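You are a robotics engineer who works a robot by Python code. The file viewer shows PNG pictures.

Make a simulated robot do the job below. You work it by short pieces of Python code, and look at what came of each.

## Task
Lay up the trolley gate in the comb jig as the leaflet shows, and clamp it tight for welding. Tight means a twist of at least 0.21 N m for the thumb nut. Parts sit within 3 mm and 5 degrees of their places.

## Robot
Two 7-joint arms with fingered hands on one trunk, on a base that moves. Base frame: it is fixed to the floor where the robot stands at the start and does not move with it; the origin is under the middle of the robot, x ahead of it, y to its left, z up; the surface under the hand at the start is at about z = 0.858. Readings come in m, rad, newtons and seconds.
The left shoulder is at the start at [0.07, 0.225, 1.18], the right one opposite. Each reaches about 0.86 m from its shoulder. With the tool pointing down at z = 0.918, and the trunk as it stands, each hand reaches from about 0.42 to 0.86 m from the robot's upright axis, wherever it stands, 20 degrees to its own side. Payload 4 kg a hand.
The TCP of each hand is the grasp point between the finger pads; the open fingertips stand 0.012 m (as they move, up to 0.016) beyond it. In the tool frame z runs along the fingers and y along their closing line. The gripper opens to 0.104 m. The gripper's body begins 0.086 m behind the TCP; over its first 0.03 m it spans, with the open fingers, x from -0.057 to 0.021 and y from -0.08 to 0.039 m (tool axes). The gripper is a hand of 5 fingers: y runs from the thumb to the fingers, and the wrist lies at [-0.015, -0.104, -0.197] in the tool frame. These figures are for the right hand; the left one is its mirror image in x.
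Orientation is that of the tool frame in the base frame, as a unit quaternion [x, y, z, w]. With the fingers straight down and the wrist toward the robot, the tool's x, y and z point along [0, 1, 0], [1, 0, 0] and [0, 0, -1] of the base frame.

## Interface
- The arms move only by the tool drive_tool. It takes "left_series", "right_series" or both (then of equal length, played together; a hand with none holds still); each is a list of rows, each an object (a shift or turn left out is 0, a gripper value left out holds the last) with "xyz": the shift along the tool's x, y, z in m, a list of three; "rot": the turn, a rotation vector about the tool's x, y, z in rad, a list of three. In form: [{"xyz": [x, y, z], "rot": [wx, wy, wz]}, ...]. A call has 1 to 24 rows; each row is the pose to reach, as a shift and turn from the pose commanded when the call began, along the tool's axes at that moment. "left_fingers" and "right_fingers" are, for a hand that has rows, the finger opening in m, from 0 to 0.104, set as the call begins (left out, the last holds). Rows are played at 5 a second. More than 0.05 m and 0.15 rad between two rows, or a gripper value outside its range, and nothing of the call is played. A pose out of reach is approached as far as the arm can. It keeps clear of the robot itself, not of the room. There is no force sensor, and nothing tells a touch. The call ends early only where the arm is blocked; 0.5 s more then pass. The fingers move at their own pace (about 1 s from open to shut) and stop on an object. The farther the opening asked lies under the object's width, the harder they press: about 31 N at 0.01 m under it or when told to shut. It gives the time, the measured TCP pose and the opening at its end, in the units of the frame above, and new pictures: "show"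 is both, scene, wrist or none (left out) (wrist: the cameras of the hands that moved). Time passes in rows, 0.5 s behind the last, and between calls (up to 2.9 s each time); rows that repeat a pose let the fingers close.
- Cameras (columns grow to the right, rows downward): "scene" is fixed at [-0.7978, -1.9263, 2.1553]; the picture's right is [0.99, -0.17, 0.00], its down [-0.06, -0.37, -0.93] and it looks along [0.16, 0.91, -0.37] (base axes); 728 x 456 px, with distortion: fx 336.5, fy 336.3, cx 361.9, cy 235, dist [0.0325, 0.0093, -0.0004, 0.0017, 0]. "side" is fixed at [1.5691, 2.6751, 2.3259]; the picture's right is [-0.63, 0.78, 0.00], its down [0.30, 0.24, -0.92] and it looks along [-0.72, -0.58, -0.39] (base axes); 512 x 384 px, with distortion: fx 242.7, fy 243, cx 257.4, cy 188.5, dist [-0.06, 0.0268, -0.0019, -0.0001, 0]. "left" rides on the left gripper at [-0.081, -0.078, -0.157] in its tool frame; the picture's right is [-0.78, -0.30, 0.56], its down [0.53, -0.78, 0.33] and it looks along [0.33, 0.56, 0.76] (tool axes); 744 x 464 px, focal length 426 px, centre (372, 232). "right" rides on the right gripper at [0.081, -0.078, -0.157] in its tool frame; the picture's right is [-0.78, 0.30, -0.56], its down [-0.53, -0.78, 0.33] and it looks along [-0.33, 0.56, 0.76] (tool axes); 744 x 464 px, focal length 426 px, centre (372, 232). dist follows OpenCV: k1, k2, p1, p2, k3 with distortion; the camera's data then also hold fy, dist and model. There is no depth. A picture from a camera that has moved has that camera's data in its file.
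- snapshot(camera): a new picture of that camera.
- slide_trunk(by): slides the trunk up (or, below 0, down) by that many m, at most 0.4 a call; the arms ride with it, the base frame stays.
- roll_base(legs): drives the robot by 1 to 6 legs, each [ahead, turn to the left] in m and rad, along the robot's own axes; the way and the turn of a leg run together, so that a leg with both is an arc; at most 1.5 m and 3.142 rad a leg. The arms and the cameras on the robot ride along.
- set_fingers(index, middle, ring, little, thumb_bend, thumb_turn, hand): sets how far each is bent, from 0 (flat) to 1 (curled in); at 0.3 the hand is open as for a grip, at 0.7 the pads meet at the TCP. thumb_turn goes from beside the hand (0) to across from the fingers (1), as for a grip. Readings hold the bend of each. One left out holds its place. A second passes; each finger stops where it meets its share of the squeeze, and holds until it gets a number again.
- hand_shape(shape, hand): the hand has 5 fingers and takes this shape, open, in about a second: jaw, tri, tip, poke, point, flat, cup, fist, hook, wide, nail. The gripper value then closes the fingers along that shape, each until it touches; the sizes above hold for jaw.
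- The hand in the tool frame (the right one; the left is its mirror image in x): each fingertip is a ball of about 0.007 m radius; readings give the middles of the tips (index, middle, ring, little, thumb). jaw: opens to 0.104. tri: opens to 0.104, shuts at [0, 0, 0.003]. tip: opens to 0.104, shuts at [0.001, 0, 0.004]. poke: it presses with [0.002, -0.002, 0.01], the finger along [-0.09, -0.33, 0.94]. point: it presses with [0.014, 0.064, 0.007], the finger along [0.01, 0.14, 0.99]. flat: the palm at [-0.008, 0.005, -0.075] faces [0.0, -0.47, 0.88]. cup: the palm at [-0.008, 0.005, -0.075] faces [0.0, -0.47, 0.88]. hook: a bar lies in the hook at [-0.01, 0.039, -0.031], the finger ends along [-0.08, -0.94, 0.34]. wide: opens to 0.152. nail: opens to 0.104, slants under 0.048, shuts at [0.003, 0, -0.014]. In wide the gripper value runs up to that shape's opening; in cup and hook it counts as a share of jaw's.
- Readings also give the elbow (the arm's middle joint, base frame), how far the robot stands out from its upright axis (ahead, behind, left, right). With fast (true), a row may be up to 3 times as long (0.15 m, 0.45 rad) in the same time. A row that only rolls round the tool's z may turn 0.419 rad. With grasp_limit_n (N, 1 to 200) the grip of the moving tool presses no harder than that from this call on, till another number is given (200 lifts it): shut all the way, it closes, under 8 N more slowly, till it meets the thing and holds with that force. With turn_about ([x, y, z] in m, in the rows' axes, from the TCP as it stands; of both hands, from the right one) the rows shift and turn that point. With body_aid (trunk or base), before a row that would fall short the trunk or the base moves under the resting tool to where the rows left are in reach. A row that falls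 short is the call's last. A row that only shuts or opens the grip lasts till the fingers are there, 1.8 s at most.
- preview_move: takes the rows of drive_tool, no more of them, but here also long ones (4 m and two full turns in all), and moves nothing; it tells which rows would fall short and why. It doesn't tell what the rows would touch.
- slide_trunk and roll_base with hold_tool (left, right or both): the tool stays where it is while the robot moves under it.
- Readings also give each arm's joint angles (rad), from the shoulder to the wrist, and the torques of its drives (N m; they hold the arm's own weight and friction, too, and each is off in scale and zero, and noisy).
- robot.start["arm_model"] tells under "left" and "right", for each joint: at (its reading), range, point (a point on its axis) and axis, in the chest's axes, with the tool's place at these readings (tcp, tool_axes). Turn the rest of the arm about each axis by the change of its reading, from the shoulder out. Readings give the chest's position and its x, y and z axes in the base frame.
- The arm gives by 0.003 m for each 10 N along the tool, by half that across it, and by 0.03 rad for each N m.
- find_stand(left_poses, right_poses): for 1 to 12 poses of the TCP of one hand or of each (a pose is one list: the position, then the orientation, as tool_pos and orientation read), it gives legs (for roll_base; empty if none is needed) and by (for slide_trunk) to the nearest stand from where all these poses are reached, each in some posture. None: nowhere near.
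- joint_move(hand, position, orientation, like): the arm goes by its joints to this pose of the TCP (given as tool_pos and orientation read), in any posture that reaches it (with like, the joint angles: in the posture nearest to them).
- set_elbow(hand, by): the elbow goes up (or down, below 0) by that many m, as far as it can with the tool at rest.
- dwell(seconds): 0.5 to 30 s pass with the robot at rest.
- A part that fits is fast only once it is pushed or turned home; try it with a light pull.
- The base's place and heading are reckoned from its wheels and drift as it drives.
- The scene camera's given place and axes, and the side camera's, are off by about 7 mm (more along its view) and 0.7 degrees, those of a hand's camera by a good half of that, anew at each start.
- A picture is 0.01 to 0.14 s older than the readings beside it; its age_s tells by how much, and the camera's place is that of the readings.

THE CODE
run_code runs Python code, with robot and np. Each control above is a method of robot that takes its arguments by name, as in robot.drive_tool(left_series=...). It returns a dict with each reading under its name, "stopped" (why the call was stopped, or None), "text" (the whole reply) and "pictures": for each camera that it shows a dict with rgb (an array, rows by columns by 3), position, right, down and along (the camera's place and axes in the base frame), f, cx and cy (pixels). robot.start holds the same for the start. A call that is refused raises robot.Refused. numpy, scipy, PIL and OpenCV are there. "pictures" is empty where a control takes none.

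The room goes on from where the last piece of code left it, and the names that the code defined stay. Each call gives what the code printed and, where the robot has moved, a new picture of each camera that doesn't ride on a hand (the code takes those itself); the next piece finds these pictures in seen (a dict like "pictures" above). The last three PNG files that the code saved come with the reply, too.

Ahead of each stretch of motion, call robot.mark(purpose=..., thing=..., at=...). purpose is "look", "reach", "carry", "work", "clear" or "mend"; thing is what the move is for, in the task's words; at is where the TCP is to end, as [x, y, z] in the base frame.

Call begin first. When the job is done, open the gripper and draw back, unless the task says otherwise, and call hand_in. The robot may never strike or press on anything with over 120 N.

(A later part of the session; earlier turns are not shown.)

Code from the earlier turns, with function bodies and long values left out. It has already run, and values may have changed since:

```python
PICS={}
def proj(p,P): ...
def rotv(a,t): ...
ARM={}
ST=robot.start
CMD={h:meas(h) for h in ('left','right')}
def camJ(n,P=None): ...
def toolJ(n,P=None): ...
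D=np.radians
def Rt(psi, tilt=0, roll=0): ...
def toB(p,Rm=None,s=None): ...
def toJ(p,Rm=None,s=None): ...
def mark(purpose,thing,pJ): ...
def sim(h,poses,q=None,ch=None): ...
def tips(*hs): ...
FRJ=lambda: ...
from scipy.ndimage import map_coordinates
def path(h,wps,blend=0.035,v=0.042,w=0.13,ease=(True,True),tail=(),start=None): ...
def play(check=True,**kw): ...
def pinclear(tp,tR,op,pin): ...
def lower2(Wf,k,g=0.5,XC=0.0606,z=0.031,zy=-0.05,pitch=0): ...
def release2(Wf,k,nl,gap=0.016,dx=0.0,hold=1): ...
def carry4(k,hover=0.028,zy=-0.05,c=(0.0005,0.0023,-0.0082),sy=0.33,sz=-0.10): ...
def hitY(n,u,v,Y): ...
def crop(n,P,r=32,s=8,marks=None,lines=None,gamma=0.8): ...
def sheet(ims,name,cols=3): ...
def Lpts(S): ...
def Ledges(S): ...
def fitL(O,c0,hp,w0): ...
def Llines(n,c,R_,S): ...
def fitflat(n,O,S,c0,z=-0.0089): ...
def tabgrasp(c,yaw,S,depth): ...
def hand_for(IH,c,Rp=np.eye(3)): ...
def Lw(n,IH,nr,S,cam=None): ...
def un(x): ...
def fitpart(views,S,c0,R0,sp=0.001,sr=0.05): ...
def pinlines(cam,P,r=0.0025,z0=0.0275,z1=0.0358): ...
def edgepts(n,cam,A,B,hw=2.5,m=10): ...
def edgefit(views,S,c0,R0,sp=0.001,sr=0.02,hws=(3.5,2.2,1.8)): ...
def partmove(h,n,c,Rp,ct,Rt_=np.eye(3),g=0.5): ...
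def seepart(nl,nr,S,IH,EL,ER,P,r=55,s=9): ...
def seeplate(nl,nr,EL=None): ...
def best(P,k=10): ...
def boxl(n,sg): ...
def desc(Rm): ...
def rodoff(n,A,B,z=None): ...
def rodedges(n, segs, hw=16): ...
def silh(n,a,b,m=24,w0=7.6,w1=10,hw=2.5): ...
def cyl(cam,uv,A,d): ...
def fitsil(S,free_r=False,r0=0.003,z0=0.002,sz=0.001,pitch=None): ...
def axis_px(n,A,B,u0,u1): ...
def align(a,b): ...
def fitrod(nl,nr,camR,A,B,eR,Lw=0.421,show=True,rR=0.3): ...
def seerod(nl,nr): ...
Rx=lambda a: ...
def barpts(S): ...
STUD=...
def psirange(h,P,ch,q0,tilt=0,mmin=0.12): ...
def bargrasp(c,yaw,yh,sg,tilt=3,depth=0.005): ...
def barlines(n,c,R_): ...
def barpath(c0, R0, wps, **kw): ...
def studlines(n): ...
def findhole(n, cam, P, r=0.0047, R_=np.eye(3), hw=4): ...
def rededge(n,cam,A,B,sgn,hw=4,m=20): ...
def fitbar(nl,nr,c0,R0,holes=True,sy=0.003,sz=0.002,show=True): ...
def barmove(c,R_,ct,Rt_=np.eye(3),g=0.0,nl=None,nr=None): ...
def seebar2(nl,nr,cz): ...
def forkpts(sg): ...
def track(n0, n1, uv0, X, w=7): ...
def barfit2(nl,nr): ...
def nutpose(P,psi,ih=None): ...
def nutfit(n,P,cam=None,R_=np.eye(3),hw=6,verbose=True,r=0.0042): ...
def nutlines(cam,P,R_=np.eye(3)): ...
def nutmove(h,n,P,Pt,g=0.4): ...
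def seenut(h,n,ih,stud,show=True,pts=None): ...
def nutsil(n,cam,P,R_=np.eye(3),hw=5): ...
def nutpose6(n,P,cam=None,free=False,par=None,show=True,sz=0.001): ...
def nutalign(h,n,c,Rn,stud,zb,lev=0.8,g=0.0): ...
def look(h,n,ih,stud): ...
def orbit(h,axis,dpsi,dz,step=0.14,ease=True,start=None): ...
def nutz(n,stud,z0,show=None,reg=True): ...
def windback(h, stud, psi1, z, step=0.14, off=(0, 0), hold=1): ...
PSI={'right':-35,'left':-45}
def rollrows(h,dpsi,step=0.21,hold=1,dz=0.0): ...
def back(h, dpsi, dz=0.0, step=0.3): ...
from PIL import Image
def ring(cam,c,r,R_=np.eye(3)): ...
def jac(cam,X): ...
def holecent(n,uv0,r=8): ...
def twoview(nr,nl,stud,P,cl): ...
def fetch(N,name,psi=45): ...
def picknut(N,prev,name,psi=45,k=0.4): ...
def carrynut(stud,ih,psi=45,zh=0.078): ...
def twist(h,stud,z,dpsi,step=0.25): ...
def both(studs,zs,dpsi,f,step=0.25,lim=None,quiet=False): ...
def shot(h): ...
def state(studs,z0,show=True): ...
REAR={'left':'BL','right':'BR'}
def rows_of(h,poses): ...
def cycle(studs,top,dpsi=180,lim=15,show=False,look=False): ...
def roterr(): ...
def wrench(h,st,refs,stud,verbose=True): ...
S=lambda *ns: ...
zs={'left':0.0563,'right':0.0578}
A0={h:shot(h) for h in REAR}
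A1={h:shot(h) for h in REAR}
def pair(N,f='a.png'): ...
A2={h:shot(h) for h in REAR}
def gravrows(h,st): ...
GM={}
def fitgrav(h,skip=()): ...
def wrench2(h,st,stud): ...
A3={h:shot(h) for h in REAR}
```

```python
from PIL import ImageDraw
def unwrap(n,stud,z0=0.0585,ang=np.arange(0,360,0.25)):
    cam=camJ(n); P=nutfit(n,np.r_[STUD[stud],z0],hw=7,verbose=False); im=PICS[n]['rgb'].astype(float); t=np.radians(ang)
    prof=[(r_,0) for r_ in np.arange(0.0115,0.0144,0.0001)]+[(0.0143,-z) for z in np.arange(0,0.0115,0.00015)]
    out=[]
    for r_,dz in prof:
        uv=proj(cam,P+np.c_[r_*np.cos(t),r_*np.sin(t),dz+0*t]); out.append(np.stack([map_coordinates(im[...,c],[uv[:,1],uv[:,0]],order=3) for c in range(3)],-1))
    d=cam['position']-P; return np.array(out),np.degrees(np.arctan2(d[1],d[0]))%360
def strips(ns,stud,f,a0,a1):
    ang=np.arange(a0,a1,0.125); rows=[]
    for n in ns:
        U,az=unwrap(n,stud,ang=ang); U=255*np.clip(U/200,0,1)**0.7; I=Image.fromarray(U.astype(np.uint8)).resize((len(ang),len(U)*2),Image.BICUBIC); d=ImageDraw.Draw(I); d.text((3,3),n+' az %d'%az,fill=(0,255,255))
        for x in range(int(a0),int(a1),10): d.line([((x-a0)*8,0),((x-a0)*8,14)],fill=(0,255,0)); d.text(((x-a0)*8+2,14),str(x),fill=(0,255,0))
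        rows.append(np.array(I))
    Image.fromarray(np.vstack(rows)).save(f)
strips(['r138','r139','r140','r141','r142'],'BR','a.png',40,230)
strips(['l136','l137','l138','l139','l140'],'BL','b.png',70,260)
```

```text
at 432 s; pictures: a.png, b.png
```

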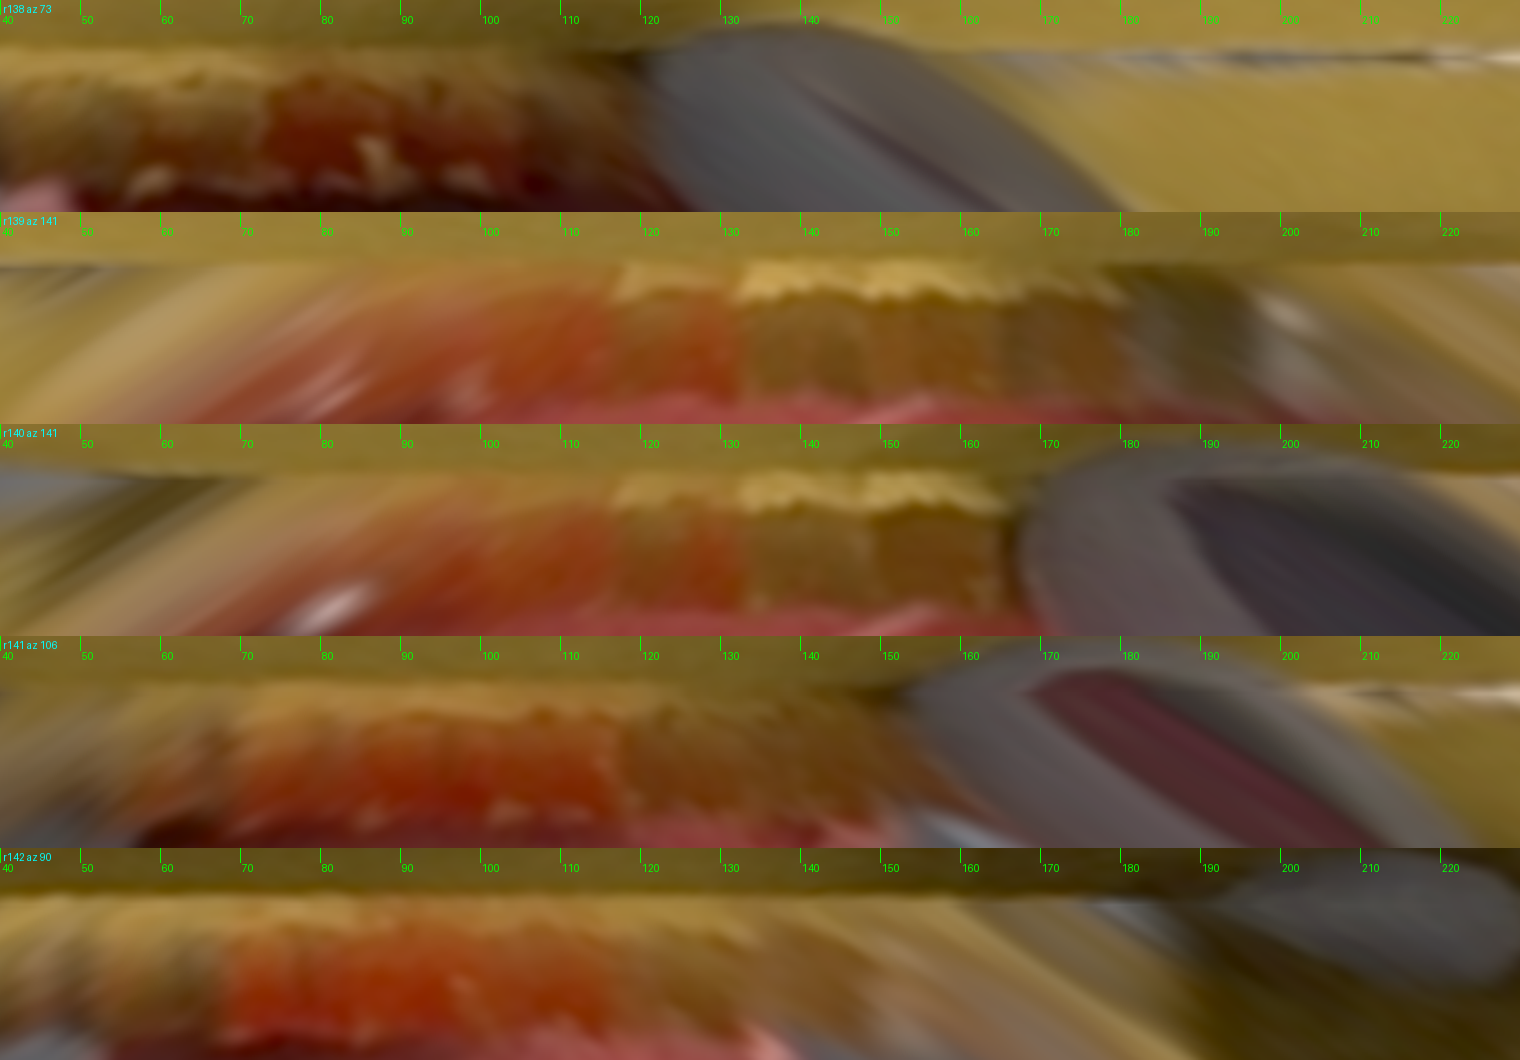

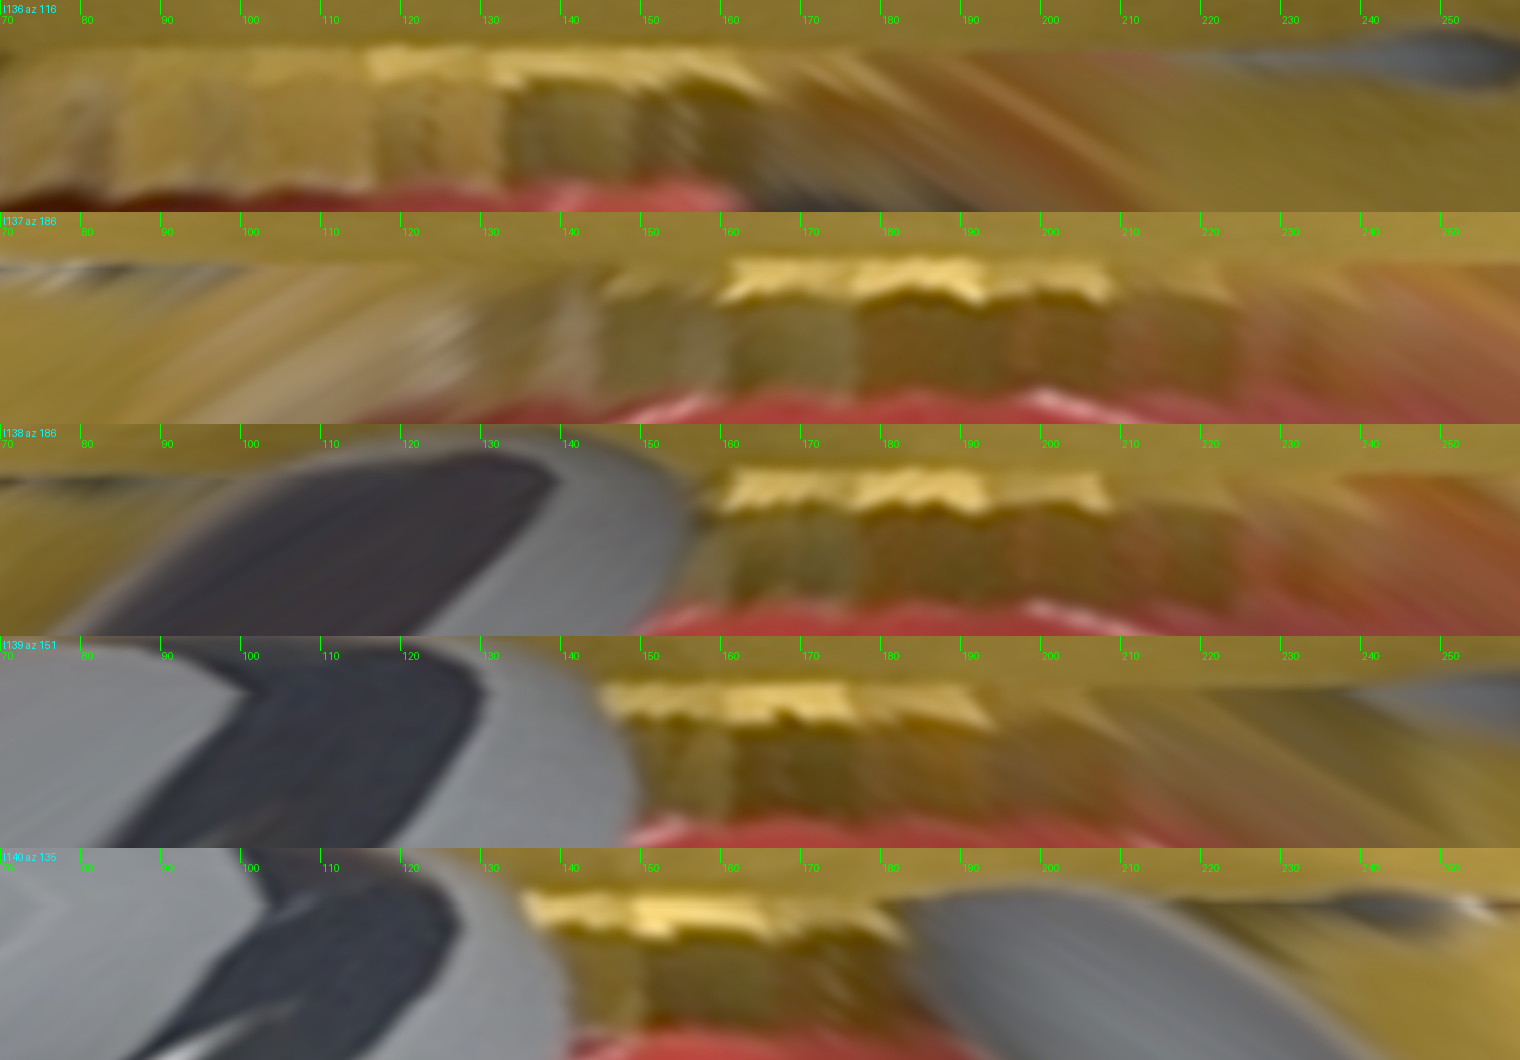

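```python
mark('mend','thumb nut',np.r_[STUD['BR'],0.0578])
ser={h:[CMD[h]]+twist(h,REAR[h],zs[h],55,0.25) for h in REAR}
play(**ser,lf=0.040,rf=0.040)
for h in REAR: PSI[h]+=55
print(PSI)
B0={h:shot(h) for h in REAR}
for h in REAR: wrench2(h,ST,REAR[h])
strips(['r139',B0['right'],'r141'],'BR','a.png',60,230)
strips(['l137',B0['left'],'l139'],'BL','b.png',100,260)
pair(B0,'c.png')
```

```text
left t 434.8 pos [0.7934 0.2558 0.9258] err mm [ 1.8 -0.1  3. ] rot err [-0.004  0.001 -0.   ] gap 0.0417 q [1.461, 0.766, -1.81, 1.477, 1.52, -0.602, 0.0] stopped None
right t 434.8 pos [ 0.6829 -0.1591  0.9263] err mm [2.4 0.8 2. ] rot err [-0.003  0.     0.   ] gap 0.0405 q [1.368, 0.925, -1.688, 1.679, 0.904, -0.834, 0.892] stopped None
{'right': 10, 'left': -40}
left force on nut [ 0.5 -1.1 -1.8] moment [ 0.    0.   -0.06] +- [1.5  1.54 2.18 0.08] res [ 0.3  0.7 -0.5  0.5 -0.4  0.4  0.   0.   0.1] d [-1.12 -1.58 -0.02 -0.19  0.13 -0.05 -0.04]
right force on nut [ 1.3  0.4 -2.4] moment [-0.   -0.   -0.02] +- [2.05 0.86 2.18 0.07] res [ 0.  -0.  -0.  -0.   0.1  0.  -0.  -0.  -0. ] d [-0.94 -0.4  -0.56 -0.13  0.01  0.06  0.03]
at 435 s; pictures: scene, side, a.png, b.png, c.png
```

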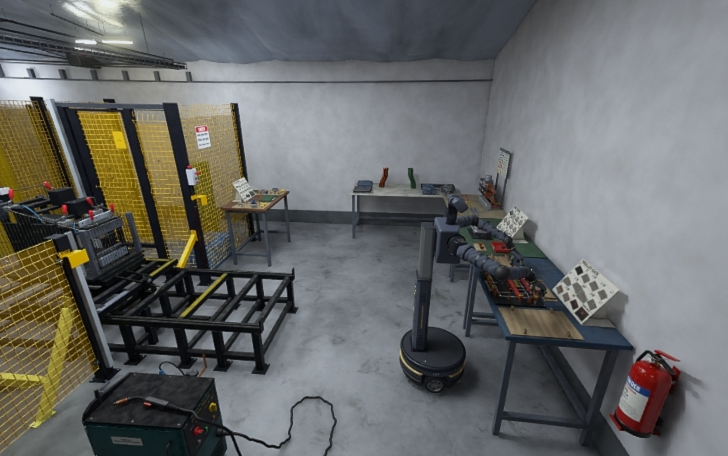

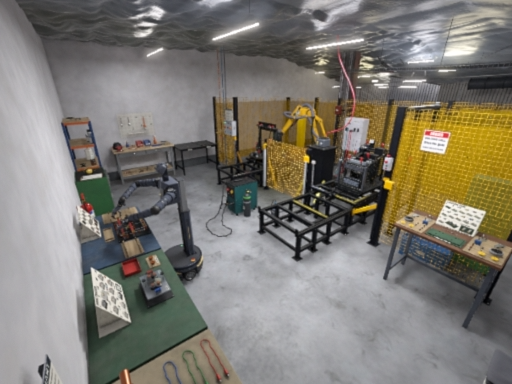

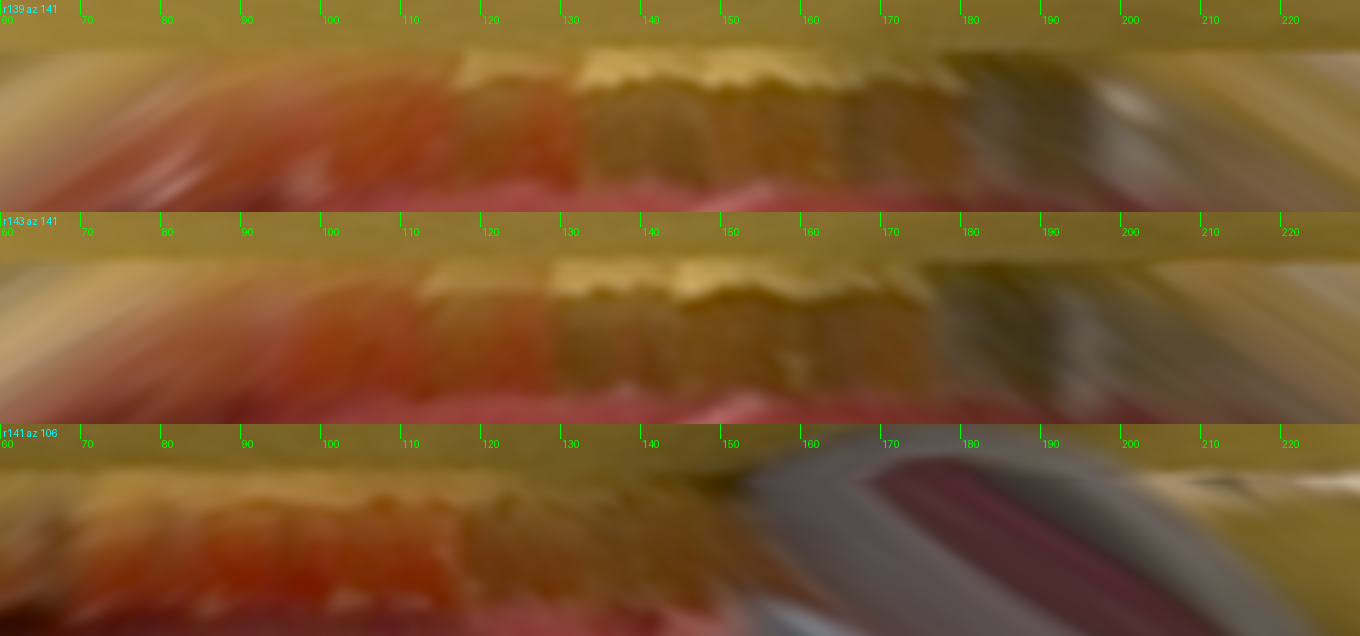

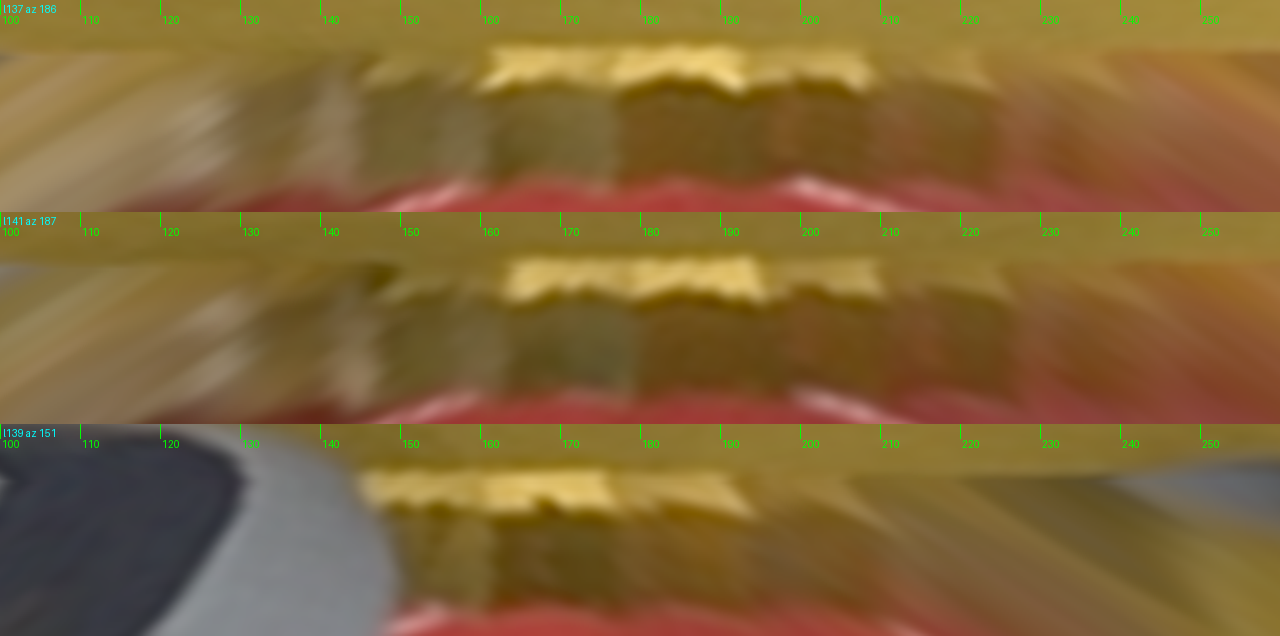

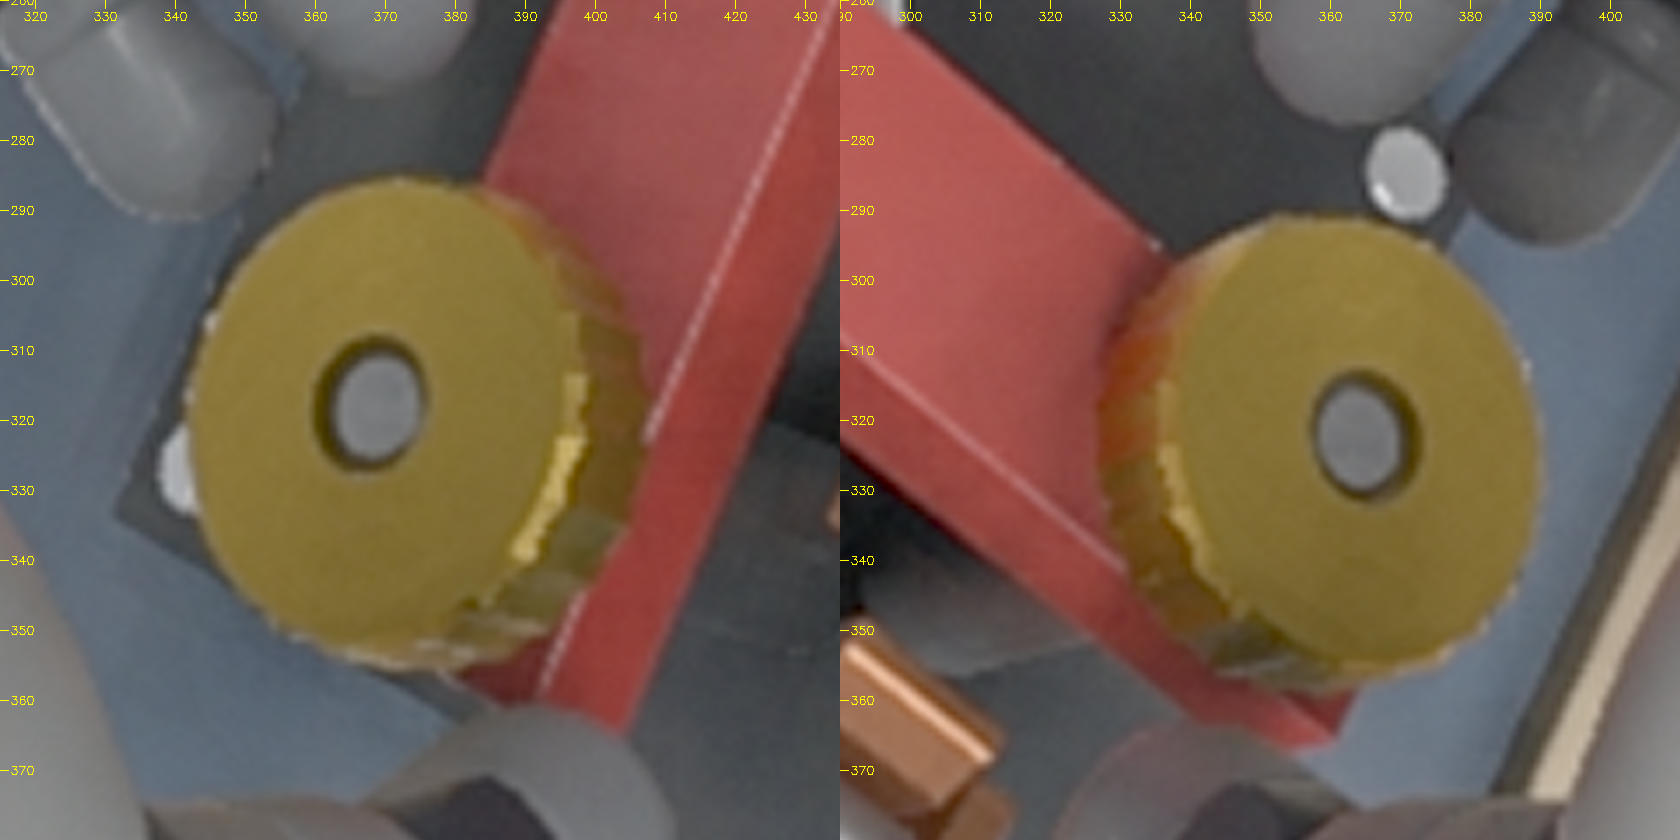

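```python
def phase(n,stud):
    cam=camJ(n); P=nutfit(n,np.r_[STUD[stud],0.0585],hw=7,verbose=False); im=PICS[n]['rgb'].astype(float); d=cam['position']-P; az=np.degrees(np.arctan2(d[1],d[0]))
    ang=az+np.arange(-40,40,0.25); t=np.radians(ang); U=[]
    for z in np.arange(0.003,0.008,0.0004):
        uv=proj(cam,P+np.c_[0.0143*np.cos(t),0.0143*np.sin(t),-z+0*t]); U.append(np.stack([map_coordinates(im[...,c],[uv[:,1],uv[:,0]],order=3) for c in range(3)],-1))
    U=np.array(U); ok=((U[...,0]-U[...,2])/(U[...,0]+5)>0.5).all(0); from scipy import ndimage as ndi
    ok=ndi.binary_erosion(ok,iterations=14); m=np.log(U.mean(0)+15); g_=np.linalg.norm(np.gradient(m,axis=0)[:,:2],axis=1); g_=np.minimum(g_,np.percentile(g_[ok],90))
    tr=az+(ang-az)/1.06; c=((g_-g_[ok].mean())*ok*np.exp(2j*np.pi*tr/15)).sum()
    return round(float(np.angle(c)/2/np.pi*15%15),1),round(float(abs(c)/(g_*ok).sum()),2)
print([(n,phase(n,'BR')) for n in ('r138','r139','r140','r141','r142','r143')]); print([(n,phase(n,'BL')) for n in ('l136','l137','l138','l139','l140','l141')])
def step(studs,zs,d):
    both(studs,zs,d,0.0,step=0.11,lim=200); N={h:shot(h) for h in studs}
    for h in studs: tips(h); wrench2(h,ST,studs[h]); print('    ',N[h],'psi',PSI[h],'knurl',phase(N[h],studs[h]))
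    roterr(); return N
mark('work','thumb nut',np.r_[STUD['BR'],0.0578])
B1=step(REAR,zs,-14); B2=step(REAR,zs,-11); pair(B2,'a.png')
```

```text
[('r138', (12.6, 0.3)), ('r139', (13.1, 0.14)), ('r140', (12.8, 0.27)), ('r141', (10.1, 0.16)), ('r142', (7.1, 0.19)), ('r143', (9.2, 0.18))]
[('l136', (12.1, 0.25)), ('l137', (13.5, 0.22)), ('l138', (0.6, 0.15)), ('l139', (10.5, 0.26)), ('l140', (14.4, 0.34)), ('l141', (1.5, 0.12))]
left t 437.3 pos [0.7968 0.2579 0.9241] err mm [5.2 2.  1.3] rot err [-0.006 -0.001  0.011] gap 0.0179 q [1.389, 0.747, -1.688, 1.358, 1.794, -0.705, -0.503] stopped None
right t 437.3 pos [ 0.6828 -0.1569  0.9257] err mm [2.3 3.  1.4] rot err [-0.001  0.002  0.003] gap 0.0176 q [1.335, 0.887, -1.648, 1.707, 0.77, -1.014, 1.192] stopped None
left 0.0179 [[-10.2, 18.0, 4.0], [8.3, 13.7, 2.9], [-1.2, -19.0, 2.2]] [0.61, 0.66, 1.0, 1.0, 0.6, 1.0]
left force on nut [-4.4  0.6 -1.3] moment [ 0.    0.   -0.21] +- [1.2  1.51 1.96 0.08] res [ 0.4  0.5 -0.5  0.5 -0.2  0.3  0.   0.   0. ] d [-2.71 -1.38 -1.21  1.23  0.39 -1.07 -0.07]
     l142 psi -54 knurl (0.2, 0.18)
right 0.0176 [[8.1, 15.4, 4.1], [-8.5, 17.6, 4.3], [-2.8, -18.8, 2.8]] [0.64, 0.62, 1.0, 1.0, 0.62, 1.0]
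right force on nut [-1.3 -3.9 -1.2] moment [ 0.   -0.   -0.16] +- [1.9  0.86 2.06 0.07] res [ 0.2 -0.8  0.2 -0.4  0.5 -0.2 -0.1  0.  -0.1] d [-1.04  3.76 -1.21 -1.42 -0.4  -0.93 -0.04]
     r144 psi -4 knurl (8.7, 0.32)
left rot err tool [-0.0059 -0.0011 -0.011 ]
right rot err tool [ 0.0012 -0.0016 -0.0027]
left t 438.6 pos [0.7982 0.2522 0.9246] err mm [ 6.6 -3.7  1.8] rot err [-0.008 -0.005  0.007] gap 0.0113 q [1.34, 0.7, -1.592, 1.241, 1.932, -0.845, -0.829] stopped None
right t 438.6 pos [ 0.6822 -0.1575  0.9256] err mm [1.7 2.4 1.3] rot err [ 0.006 -0.003  0.013] gap 0.0169 q [1.316, 0.848, -1.621, 1.712, 0.714, -1.152, 1.381] stopped None
left 0.0113 [[-5.0, 12.8, 4.3], [11.3, 8.8, 3.1], [10.5, 2.6, -5.8]] [0.65, 0.7, 1.0, 1.0, 0.68, 1.0]
left force on nut [-12.1   9.3   0.6] moment [-0.   -0.   -0.09] +- [1.03 1.43 1.82 0.08] res [ 0.1 -0.3  0.1 -0.1 -0.2 -0.1  0.  -0.  -0. ] d [-4.36  3.49 -3.86  1.35  0.2  -3.29  0.17]
     l143 psi -65 knurl (14.7, 0.29)
right 0.0169 [[8.5, 15.3, 4.2], [-9.9, 15.9, 4.7], [-4.9, -19.3, 2.6]] [0.64, 0.63, 1.0, 1.0, 0.62, 1.0]
right force on nut [-0.8 -5.7 -3.1] moment [ 0.   -0.   -0.32] +- [1.77 0.88 1.97 0.07] res [ 0.6 -0.8 -0.  -0.5  0.6 -0.2 -0.1  0.  -0.1] d [-2.26  4.87 -1.67 -2.39 -0.52 -1.36  0.05]
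     r145 psi -15 knurl (8.1, 0.23)
left rot err tool [-0.0083  0.0033 -0.0069]
right rot err tool [ 0.0005  0.0072 -0.0127]
at 439 s; pictures: scene, side, a.png
```

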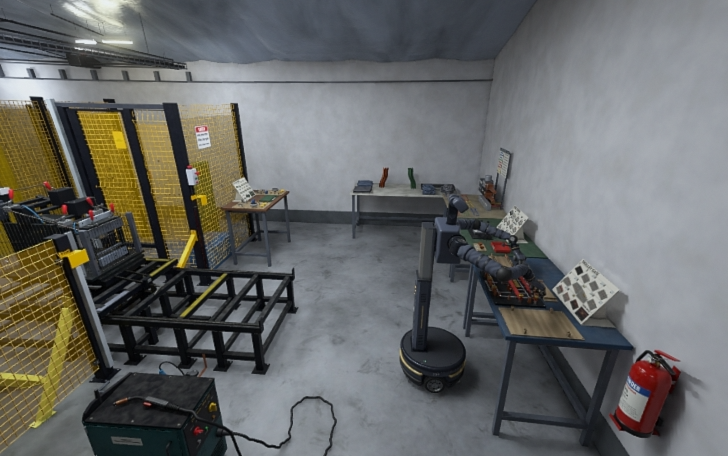

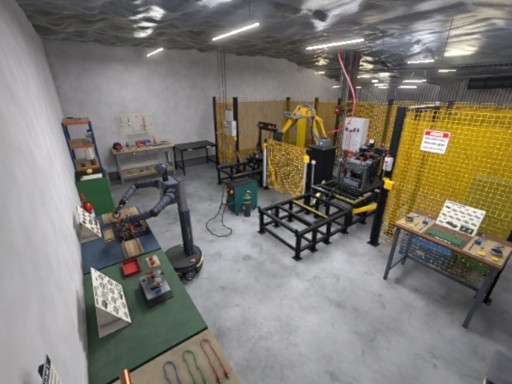

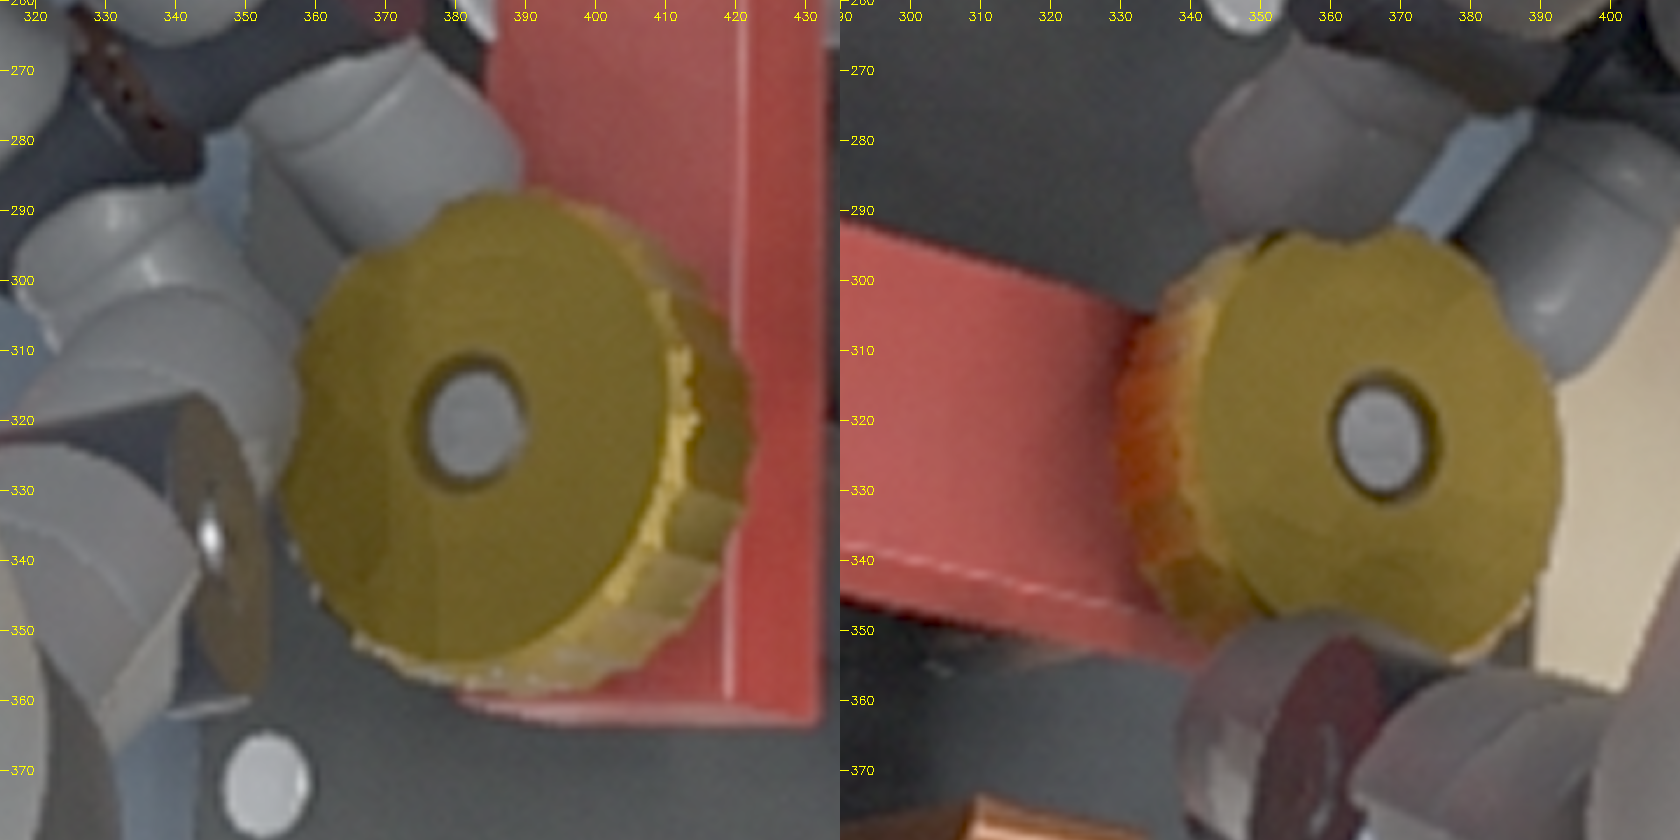

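```python
def inh(n,stud):
    tp,tR=toolJ(n); cam=camJ(n); P=nutfit(n,np.r_[STUD[stud],0.0585],hw=8,verbose=False); h=PICS[n]['hand']
    c=toJ(*PICS[n]['cmd'])[0]; print(n,'nut in hand',(tR.T@(P-tp)*1000).round(1),'by readings',(tR.T@(np.r_[STUD[stud],0.0585]-tp)*1000).round(1),'hand-cmd (jig)',((tp-c)*1000).round(1),'px',proj(cam,P).round(1)); return tR.T@(P-tp)
for n in ('l135','l136','l137','l138','l139','l140','l141','l142','l143'): inh(n,'BL')
for n in ('r137','r138','r139','r140','r141','r142','r143','r144','r145'): inh(n,'BR')
strips(['l137','l139','l141','l142','l143'],'BL','a.png',120,240)
strips(['r139','r141','r143','r144','r145'],'BR','b.png',70,190)
```

```text
l135 nut in hand [ 0.9  0.1 -1.1] by readings [ 0.3  0.7 -1.1] hand-cmd (jig) [-0.   0.7  1.1] px [363.7 317.8]
l136 nut in hand [-7.1 -0.4  0.9] by readings [-7.4  0.2  0.8] hand-cmd (jig) [ 7.1 -2.3  3.2] px [380.9 310.9]
l137 nut in hand [-1.   0.9 -0.4] by readings [-1.1  0.9 -0.4] hand-cmd (jig) [0.  1.5 1.8] px [367.4 314.3]
l138 nut in hand [-1.4  0.4 -0.3] by readings [-1.4  0.7 -0.3] hand-cmd (jig) [0.4 1.6 1.9] px [368.5 314.9]
l139 nut in hand [-1.2  2.2 -0.3] by readings [-2.6  2.2 -0.3] hand-cmd (jig) [1.9 2.8 1.9] px [367.  311.5]
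l140 nut in hand [10.5  1.  -0.8] by readings [10.2  1.4 -0.8] hand-cmd (jig) [-10.1   2.2   1.5] px [346.5 326.3]
l141 nut in hand [-0.7 -0.6 -0.4] by readings [-1.3 -0.8 -0.4] hand-cmd (jig) [1.5 0.5 1.8] px [367.8 317.7]
l142 nut in hand [-4.5 -0.  -1. ] by readings [-5.4  0.6 -1. ] hand-cmd (jig) [4.  3.7 1.2] px [373.5 312.1]
l143 nut in hand [-6.5 -4.9 -0.3] by readings [-6.4 -4.5 -0.3] hand-cmd (jig) [ 7.7 -1.4  1.9] px [381.7 320.3]
r137 nut in hand [-0.6 -0.8 -1. ] by readings [-1.5  0.2 -1. ] hand-cmd (jig) [ 1.2  0.9 -0.3] px [368.5 320.7]
r138 nut in hand [ 2.6 -1.9 -1.2] by readings [ 1.5 -0.5 -1.2] hand-cmd (jig) [-1.  -1.2 -0.5] px [362.3 319.4]
r139 nut in hand [-0.7 -1.4  1. ] by readings [-0.9 -2.5  1. ] hand-cmd (jig) [2.3 1.3 1.7] px [365.8 323. ]
r140 nut in hand [-0.1 -1.5  0.3] by readings [-1.2 -1.9  0.3] hand-cmd (jig) [1.7 1.5 1. ] px [365.5 322.2]
r141 nut in hand [-1.8 -1.8 -0.9] by readings [-3.4 -1.4 -0.9] hand-cmd (jig) [ 2.7  2.5 -0.2] px [369.8 324. ]
r142 nut in hand [11.9 -2.6 -0.6] by readings [11.2 -1.6 -0.6] hand-cmd (jig) [-6.9 -9.   0.2] px [344.2 311.1]
r143 nut in hand [-0.4 -1.2  1.2] by readings [-1.2 -2.1  1.2] hand-cmd (jig) [1.8 1.5 1.9] px [365.1 322.3]
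r144 nut in hand [-2.8 -0.5  1.3] by readings [-3.6 -1.5  1.3] hand-cmd (jig) [1.8 3.5 2. ] px [369.6 323.3]
r145 nut in hand [-1.1 -1.2 -0.1] by readings [-2.3 -1.1 -0.1] hand-cmd (jig) [1.7 2.  0.6] px [367.9 322.4]
at 439 s; pictures: a.png, b.png
```

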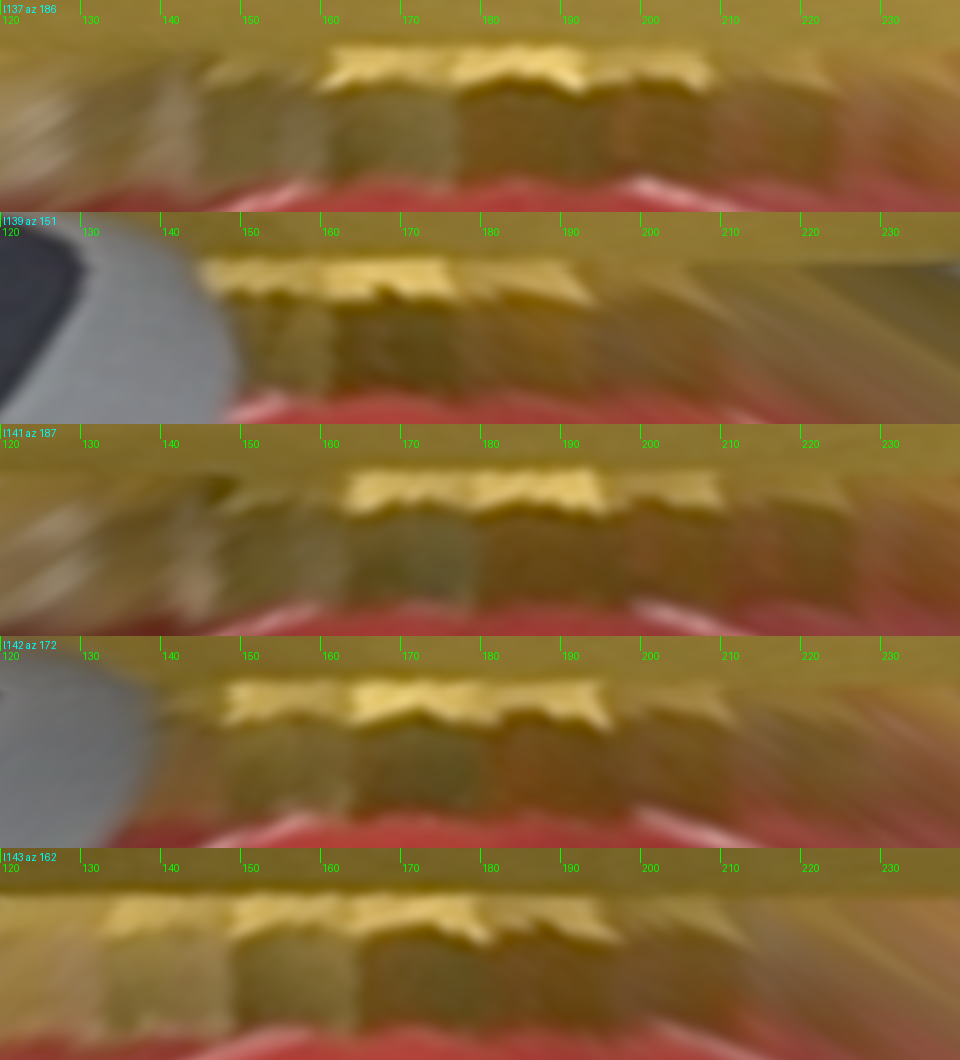

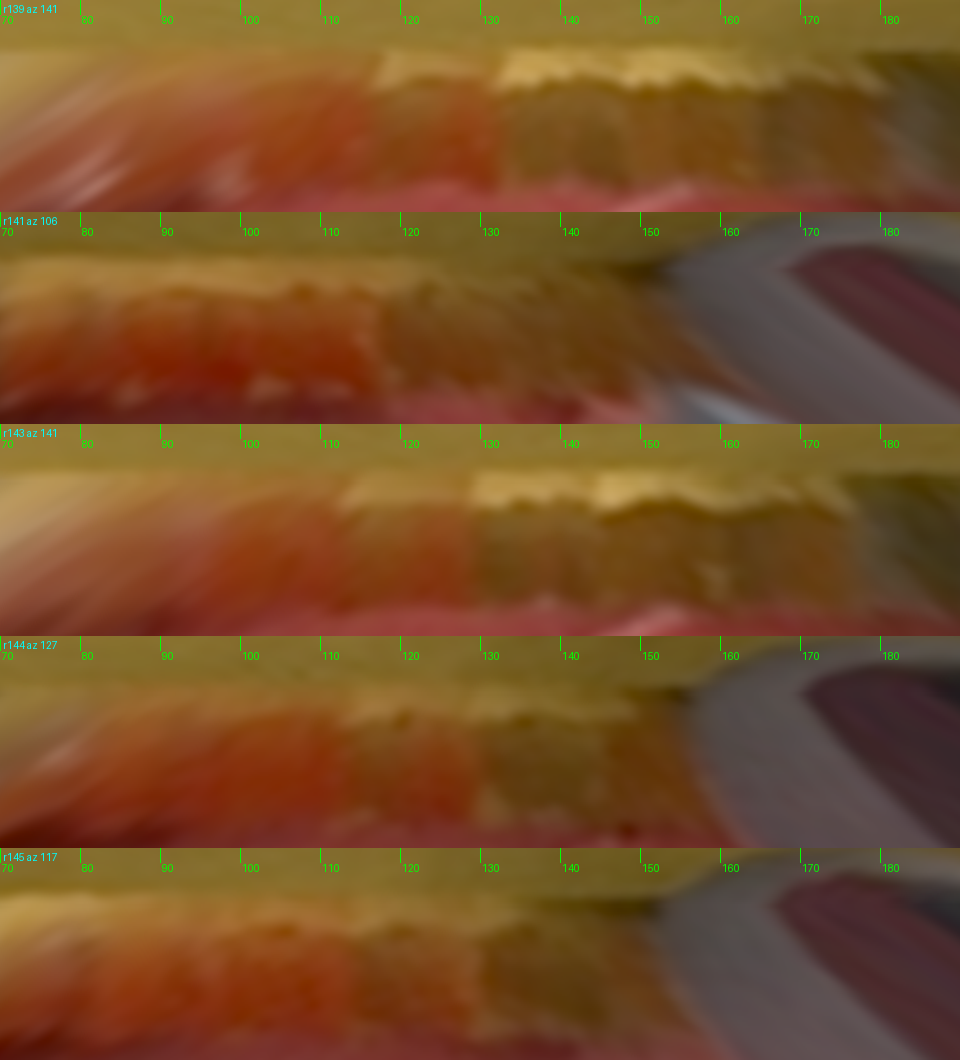

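```python
q0=np.array(ST['left_joint angles'])
rows=path('left',[(np.r_[STUD['BL'],0.088],Rt(-65)),(np.r_[STUD['FL'],0.088],Rt(30)),(np.r_[STUD['FL'],0.062],Rt(45))],blend=0.02)
m,q=sim('left',rows); print(m)
ps=np.arange(45,-191,-10); print(dict(zip(ps.tolist(),sim('left',[toB(np.r_[STUD['FL'],0.060],Rt(x)) for x in ps],q=q)[0].tolist())))
p,Rm=toJ(*CMD['right'])
rr=path('right',[(p+[0,0,0.030],Rm),(np.r_[STUD['FR'],0.088],Rt(120)),(np.r_[STUD['FR'],0.075],Rt(135))],blend=0.02,v=0.03,w=0.14)
m,q=sim('right',rr); print(len(rr),m)
ps=np.arange(135,-51,-10); print(dict(zip(ps.tolist(),sim('right',[toB(np.r_[STUD['FR'],0.060],Rt(x)) for x in ps],q=q)[0].tolist())))
for x in rr: print((toJ(*x)[0]*1000).round(0),desc(toJ(*x)[1]).round(0)[0],end=' ')
```

```text
[1.   1.05 1.   0.91 0.83 0.76 0.7  0.64 0.59 0.56 0.53 0.51 0.43 0.34 0.27 0.23 0.22]
{45: 0.24, 35: 0.36, 25: 0.48, 15: 0.49, 5: 0.48, -5: 0.48, -15: 0.51, -25: 0.54, -35: 0.59, -45: 0.64, -55: 0.71, -65: 0.78, -75: 0.86, -85: 0.94, -95: 0.82, -105: 0.68, -115: 0.56, -125: 0.45, -135: 0.36, -145: 0.28, -155: 0.22, -165: 0.17, -175: 0.14, -185: 0.12}
21 [0.78 0.75 0.73 0.72 0.72 0.74 0.75 0.78 0.81 0.85 0.89 0.93 0.9  0.81 0.71 0.62 0.53 0.45 0.39 0.34 0.32]
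{135: 0.35, 125: 0.45, 115: 0.55, 105: 0.66, 95: 0.77, 85: 0.88, 75: 0.85, 65: 0.77, 55: 0.7, 45: 0.63, 35: 0.57, 25: 0.51, 15: 0.47, 5: 0.44, -5: 0.43, -15: 0.43, -25: 0.43, -35: 0.3, -45: 0.18}
[  99. -215.   74.] -15.0 [  94. -215.   88.] -9.0 [  89. -215.   88.] -1.0 [  83. -215.   88.] 7.0 [  78. -215.   88.] 15.0 [  72. -215.   88.] 23.0 [  66. -215.   88.] 31.0 [  61. -215.   88.] 38.0 [  55. -215.   88.] 46.0 [  49. -215.   88.] 54.0 [  44. -215.   88.] 62.0 [  38. -215.   88.] 70.0 [  33. -215.   88.] 78.0 [  27. -215.   88.] 86.0 [  21. -215.   88.] 94.0 [  16. -215.   88.] 102.0 [  10. -215.   88.] 110.0 [   4. -215.   88.] 118.0 [   3. -215.   83.] 126.0 [   3. -215.   78.] 132.0 [   3. -215.   75.] 135.0
at 439 s; pictures: none, as the robot has not moved
```

```python
OFF={'left':np.zeros(2),'right':np.zeros(2)}
def twist(h,stud,z,dpsi,step=0.25):
    A=np.r_[STUD[stud]+OFF[h],z]; psi=PSI[h]; n=int(np.ceil(abs(D(dpsi))/step)); w=np.ones(n+1); w[0]=w[-1]=0.5; fs=np.cumsum(w)/w.sum()
    return [toB(A,Rt(psi))]+[toB(A,Rt(psi+dpsi*f)) for f in fs]
OFF['left']=np.array([-0.0012,-0.0012])
p,Rm=toJ(*CMD['right'])
rr=[CMD['right']]+path('right',[(p+[0,0,0.030],Rm),(np.r_[STUD['FR'],0.088],Rt(112)),(np.r_[STUD['FR'],0.0612],Rt(130))],blend=0.02,v=0.03,w=0.14)
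rl=[CMD['left']]+twist('left','BL',0.0563,25,0.15)
print(len(rr),[(toJ(*x)[0]*1000).round(0).tolist() for x in rr[-6:]])
mark('reach','thumb nut',np.r_[STUD['FR'],0.0612])
play(left=rl,right=rr,lf=0.040,rf=0.040); PSI['left']+=25; PSI['right']=130
C0={h:shot(h) for h in REAR}; inh(C0['left'],'BL'); nutz(C0['right'],'FR',0.063); pair(C0,'a.png')
```

```text
22 [[13.0, -215.0, 88.0], [8.0, -215.0, 88.0], [3.0, -215.0, 86.0], [3.0, -215.0, 75.0], [3.0, -215.0, 66.0], [3.0, -215.0, 61.0]]
left t 444.5 pos [0.7913 0.2564 0.9237] err mm [1.2 1.3 0.9] rot err [-0.001  0.002 -0.   ] gap 0.0398 q [1.459, 0.764, -1.812, 1.475, 1.522, -0.6, -0.002] stopped None
right t 444.5 pos [ 0.5877 -0.1353  0.9283] err mm [-0.1 -0.2  0.6] rot err [ 0.001  0.004 -0.001] gap 0.0414 q [1.319, 0.784, -1.56, 1.246, 2.089, -1.517, -1.85] stopped None
l144 nut in hand [ 0.5  0.6 -0.8] by readings [-0.3  0.7 -0.8] hand-cmd (jig) [0.9 1.9 1.4] px [364.4 316.3]
r146 t 444.5 nut top z 63.4 side 0.7 in hand [-0.4 -0.2 -1.7] hand [   3.  -215.4   61.7] [130.    0.1   0.2]
at 445 s; pictures: scene, side, a.png
```

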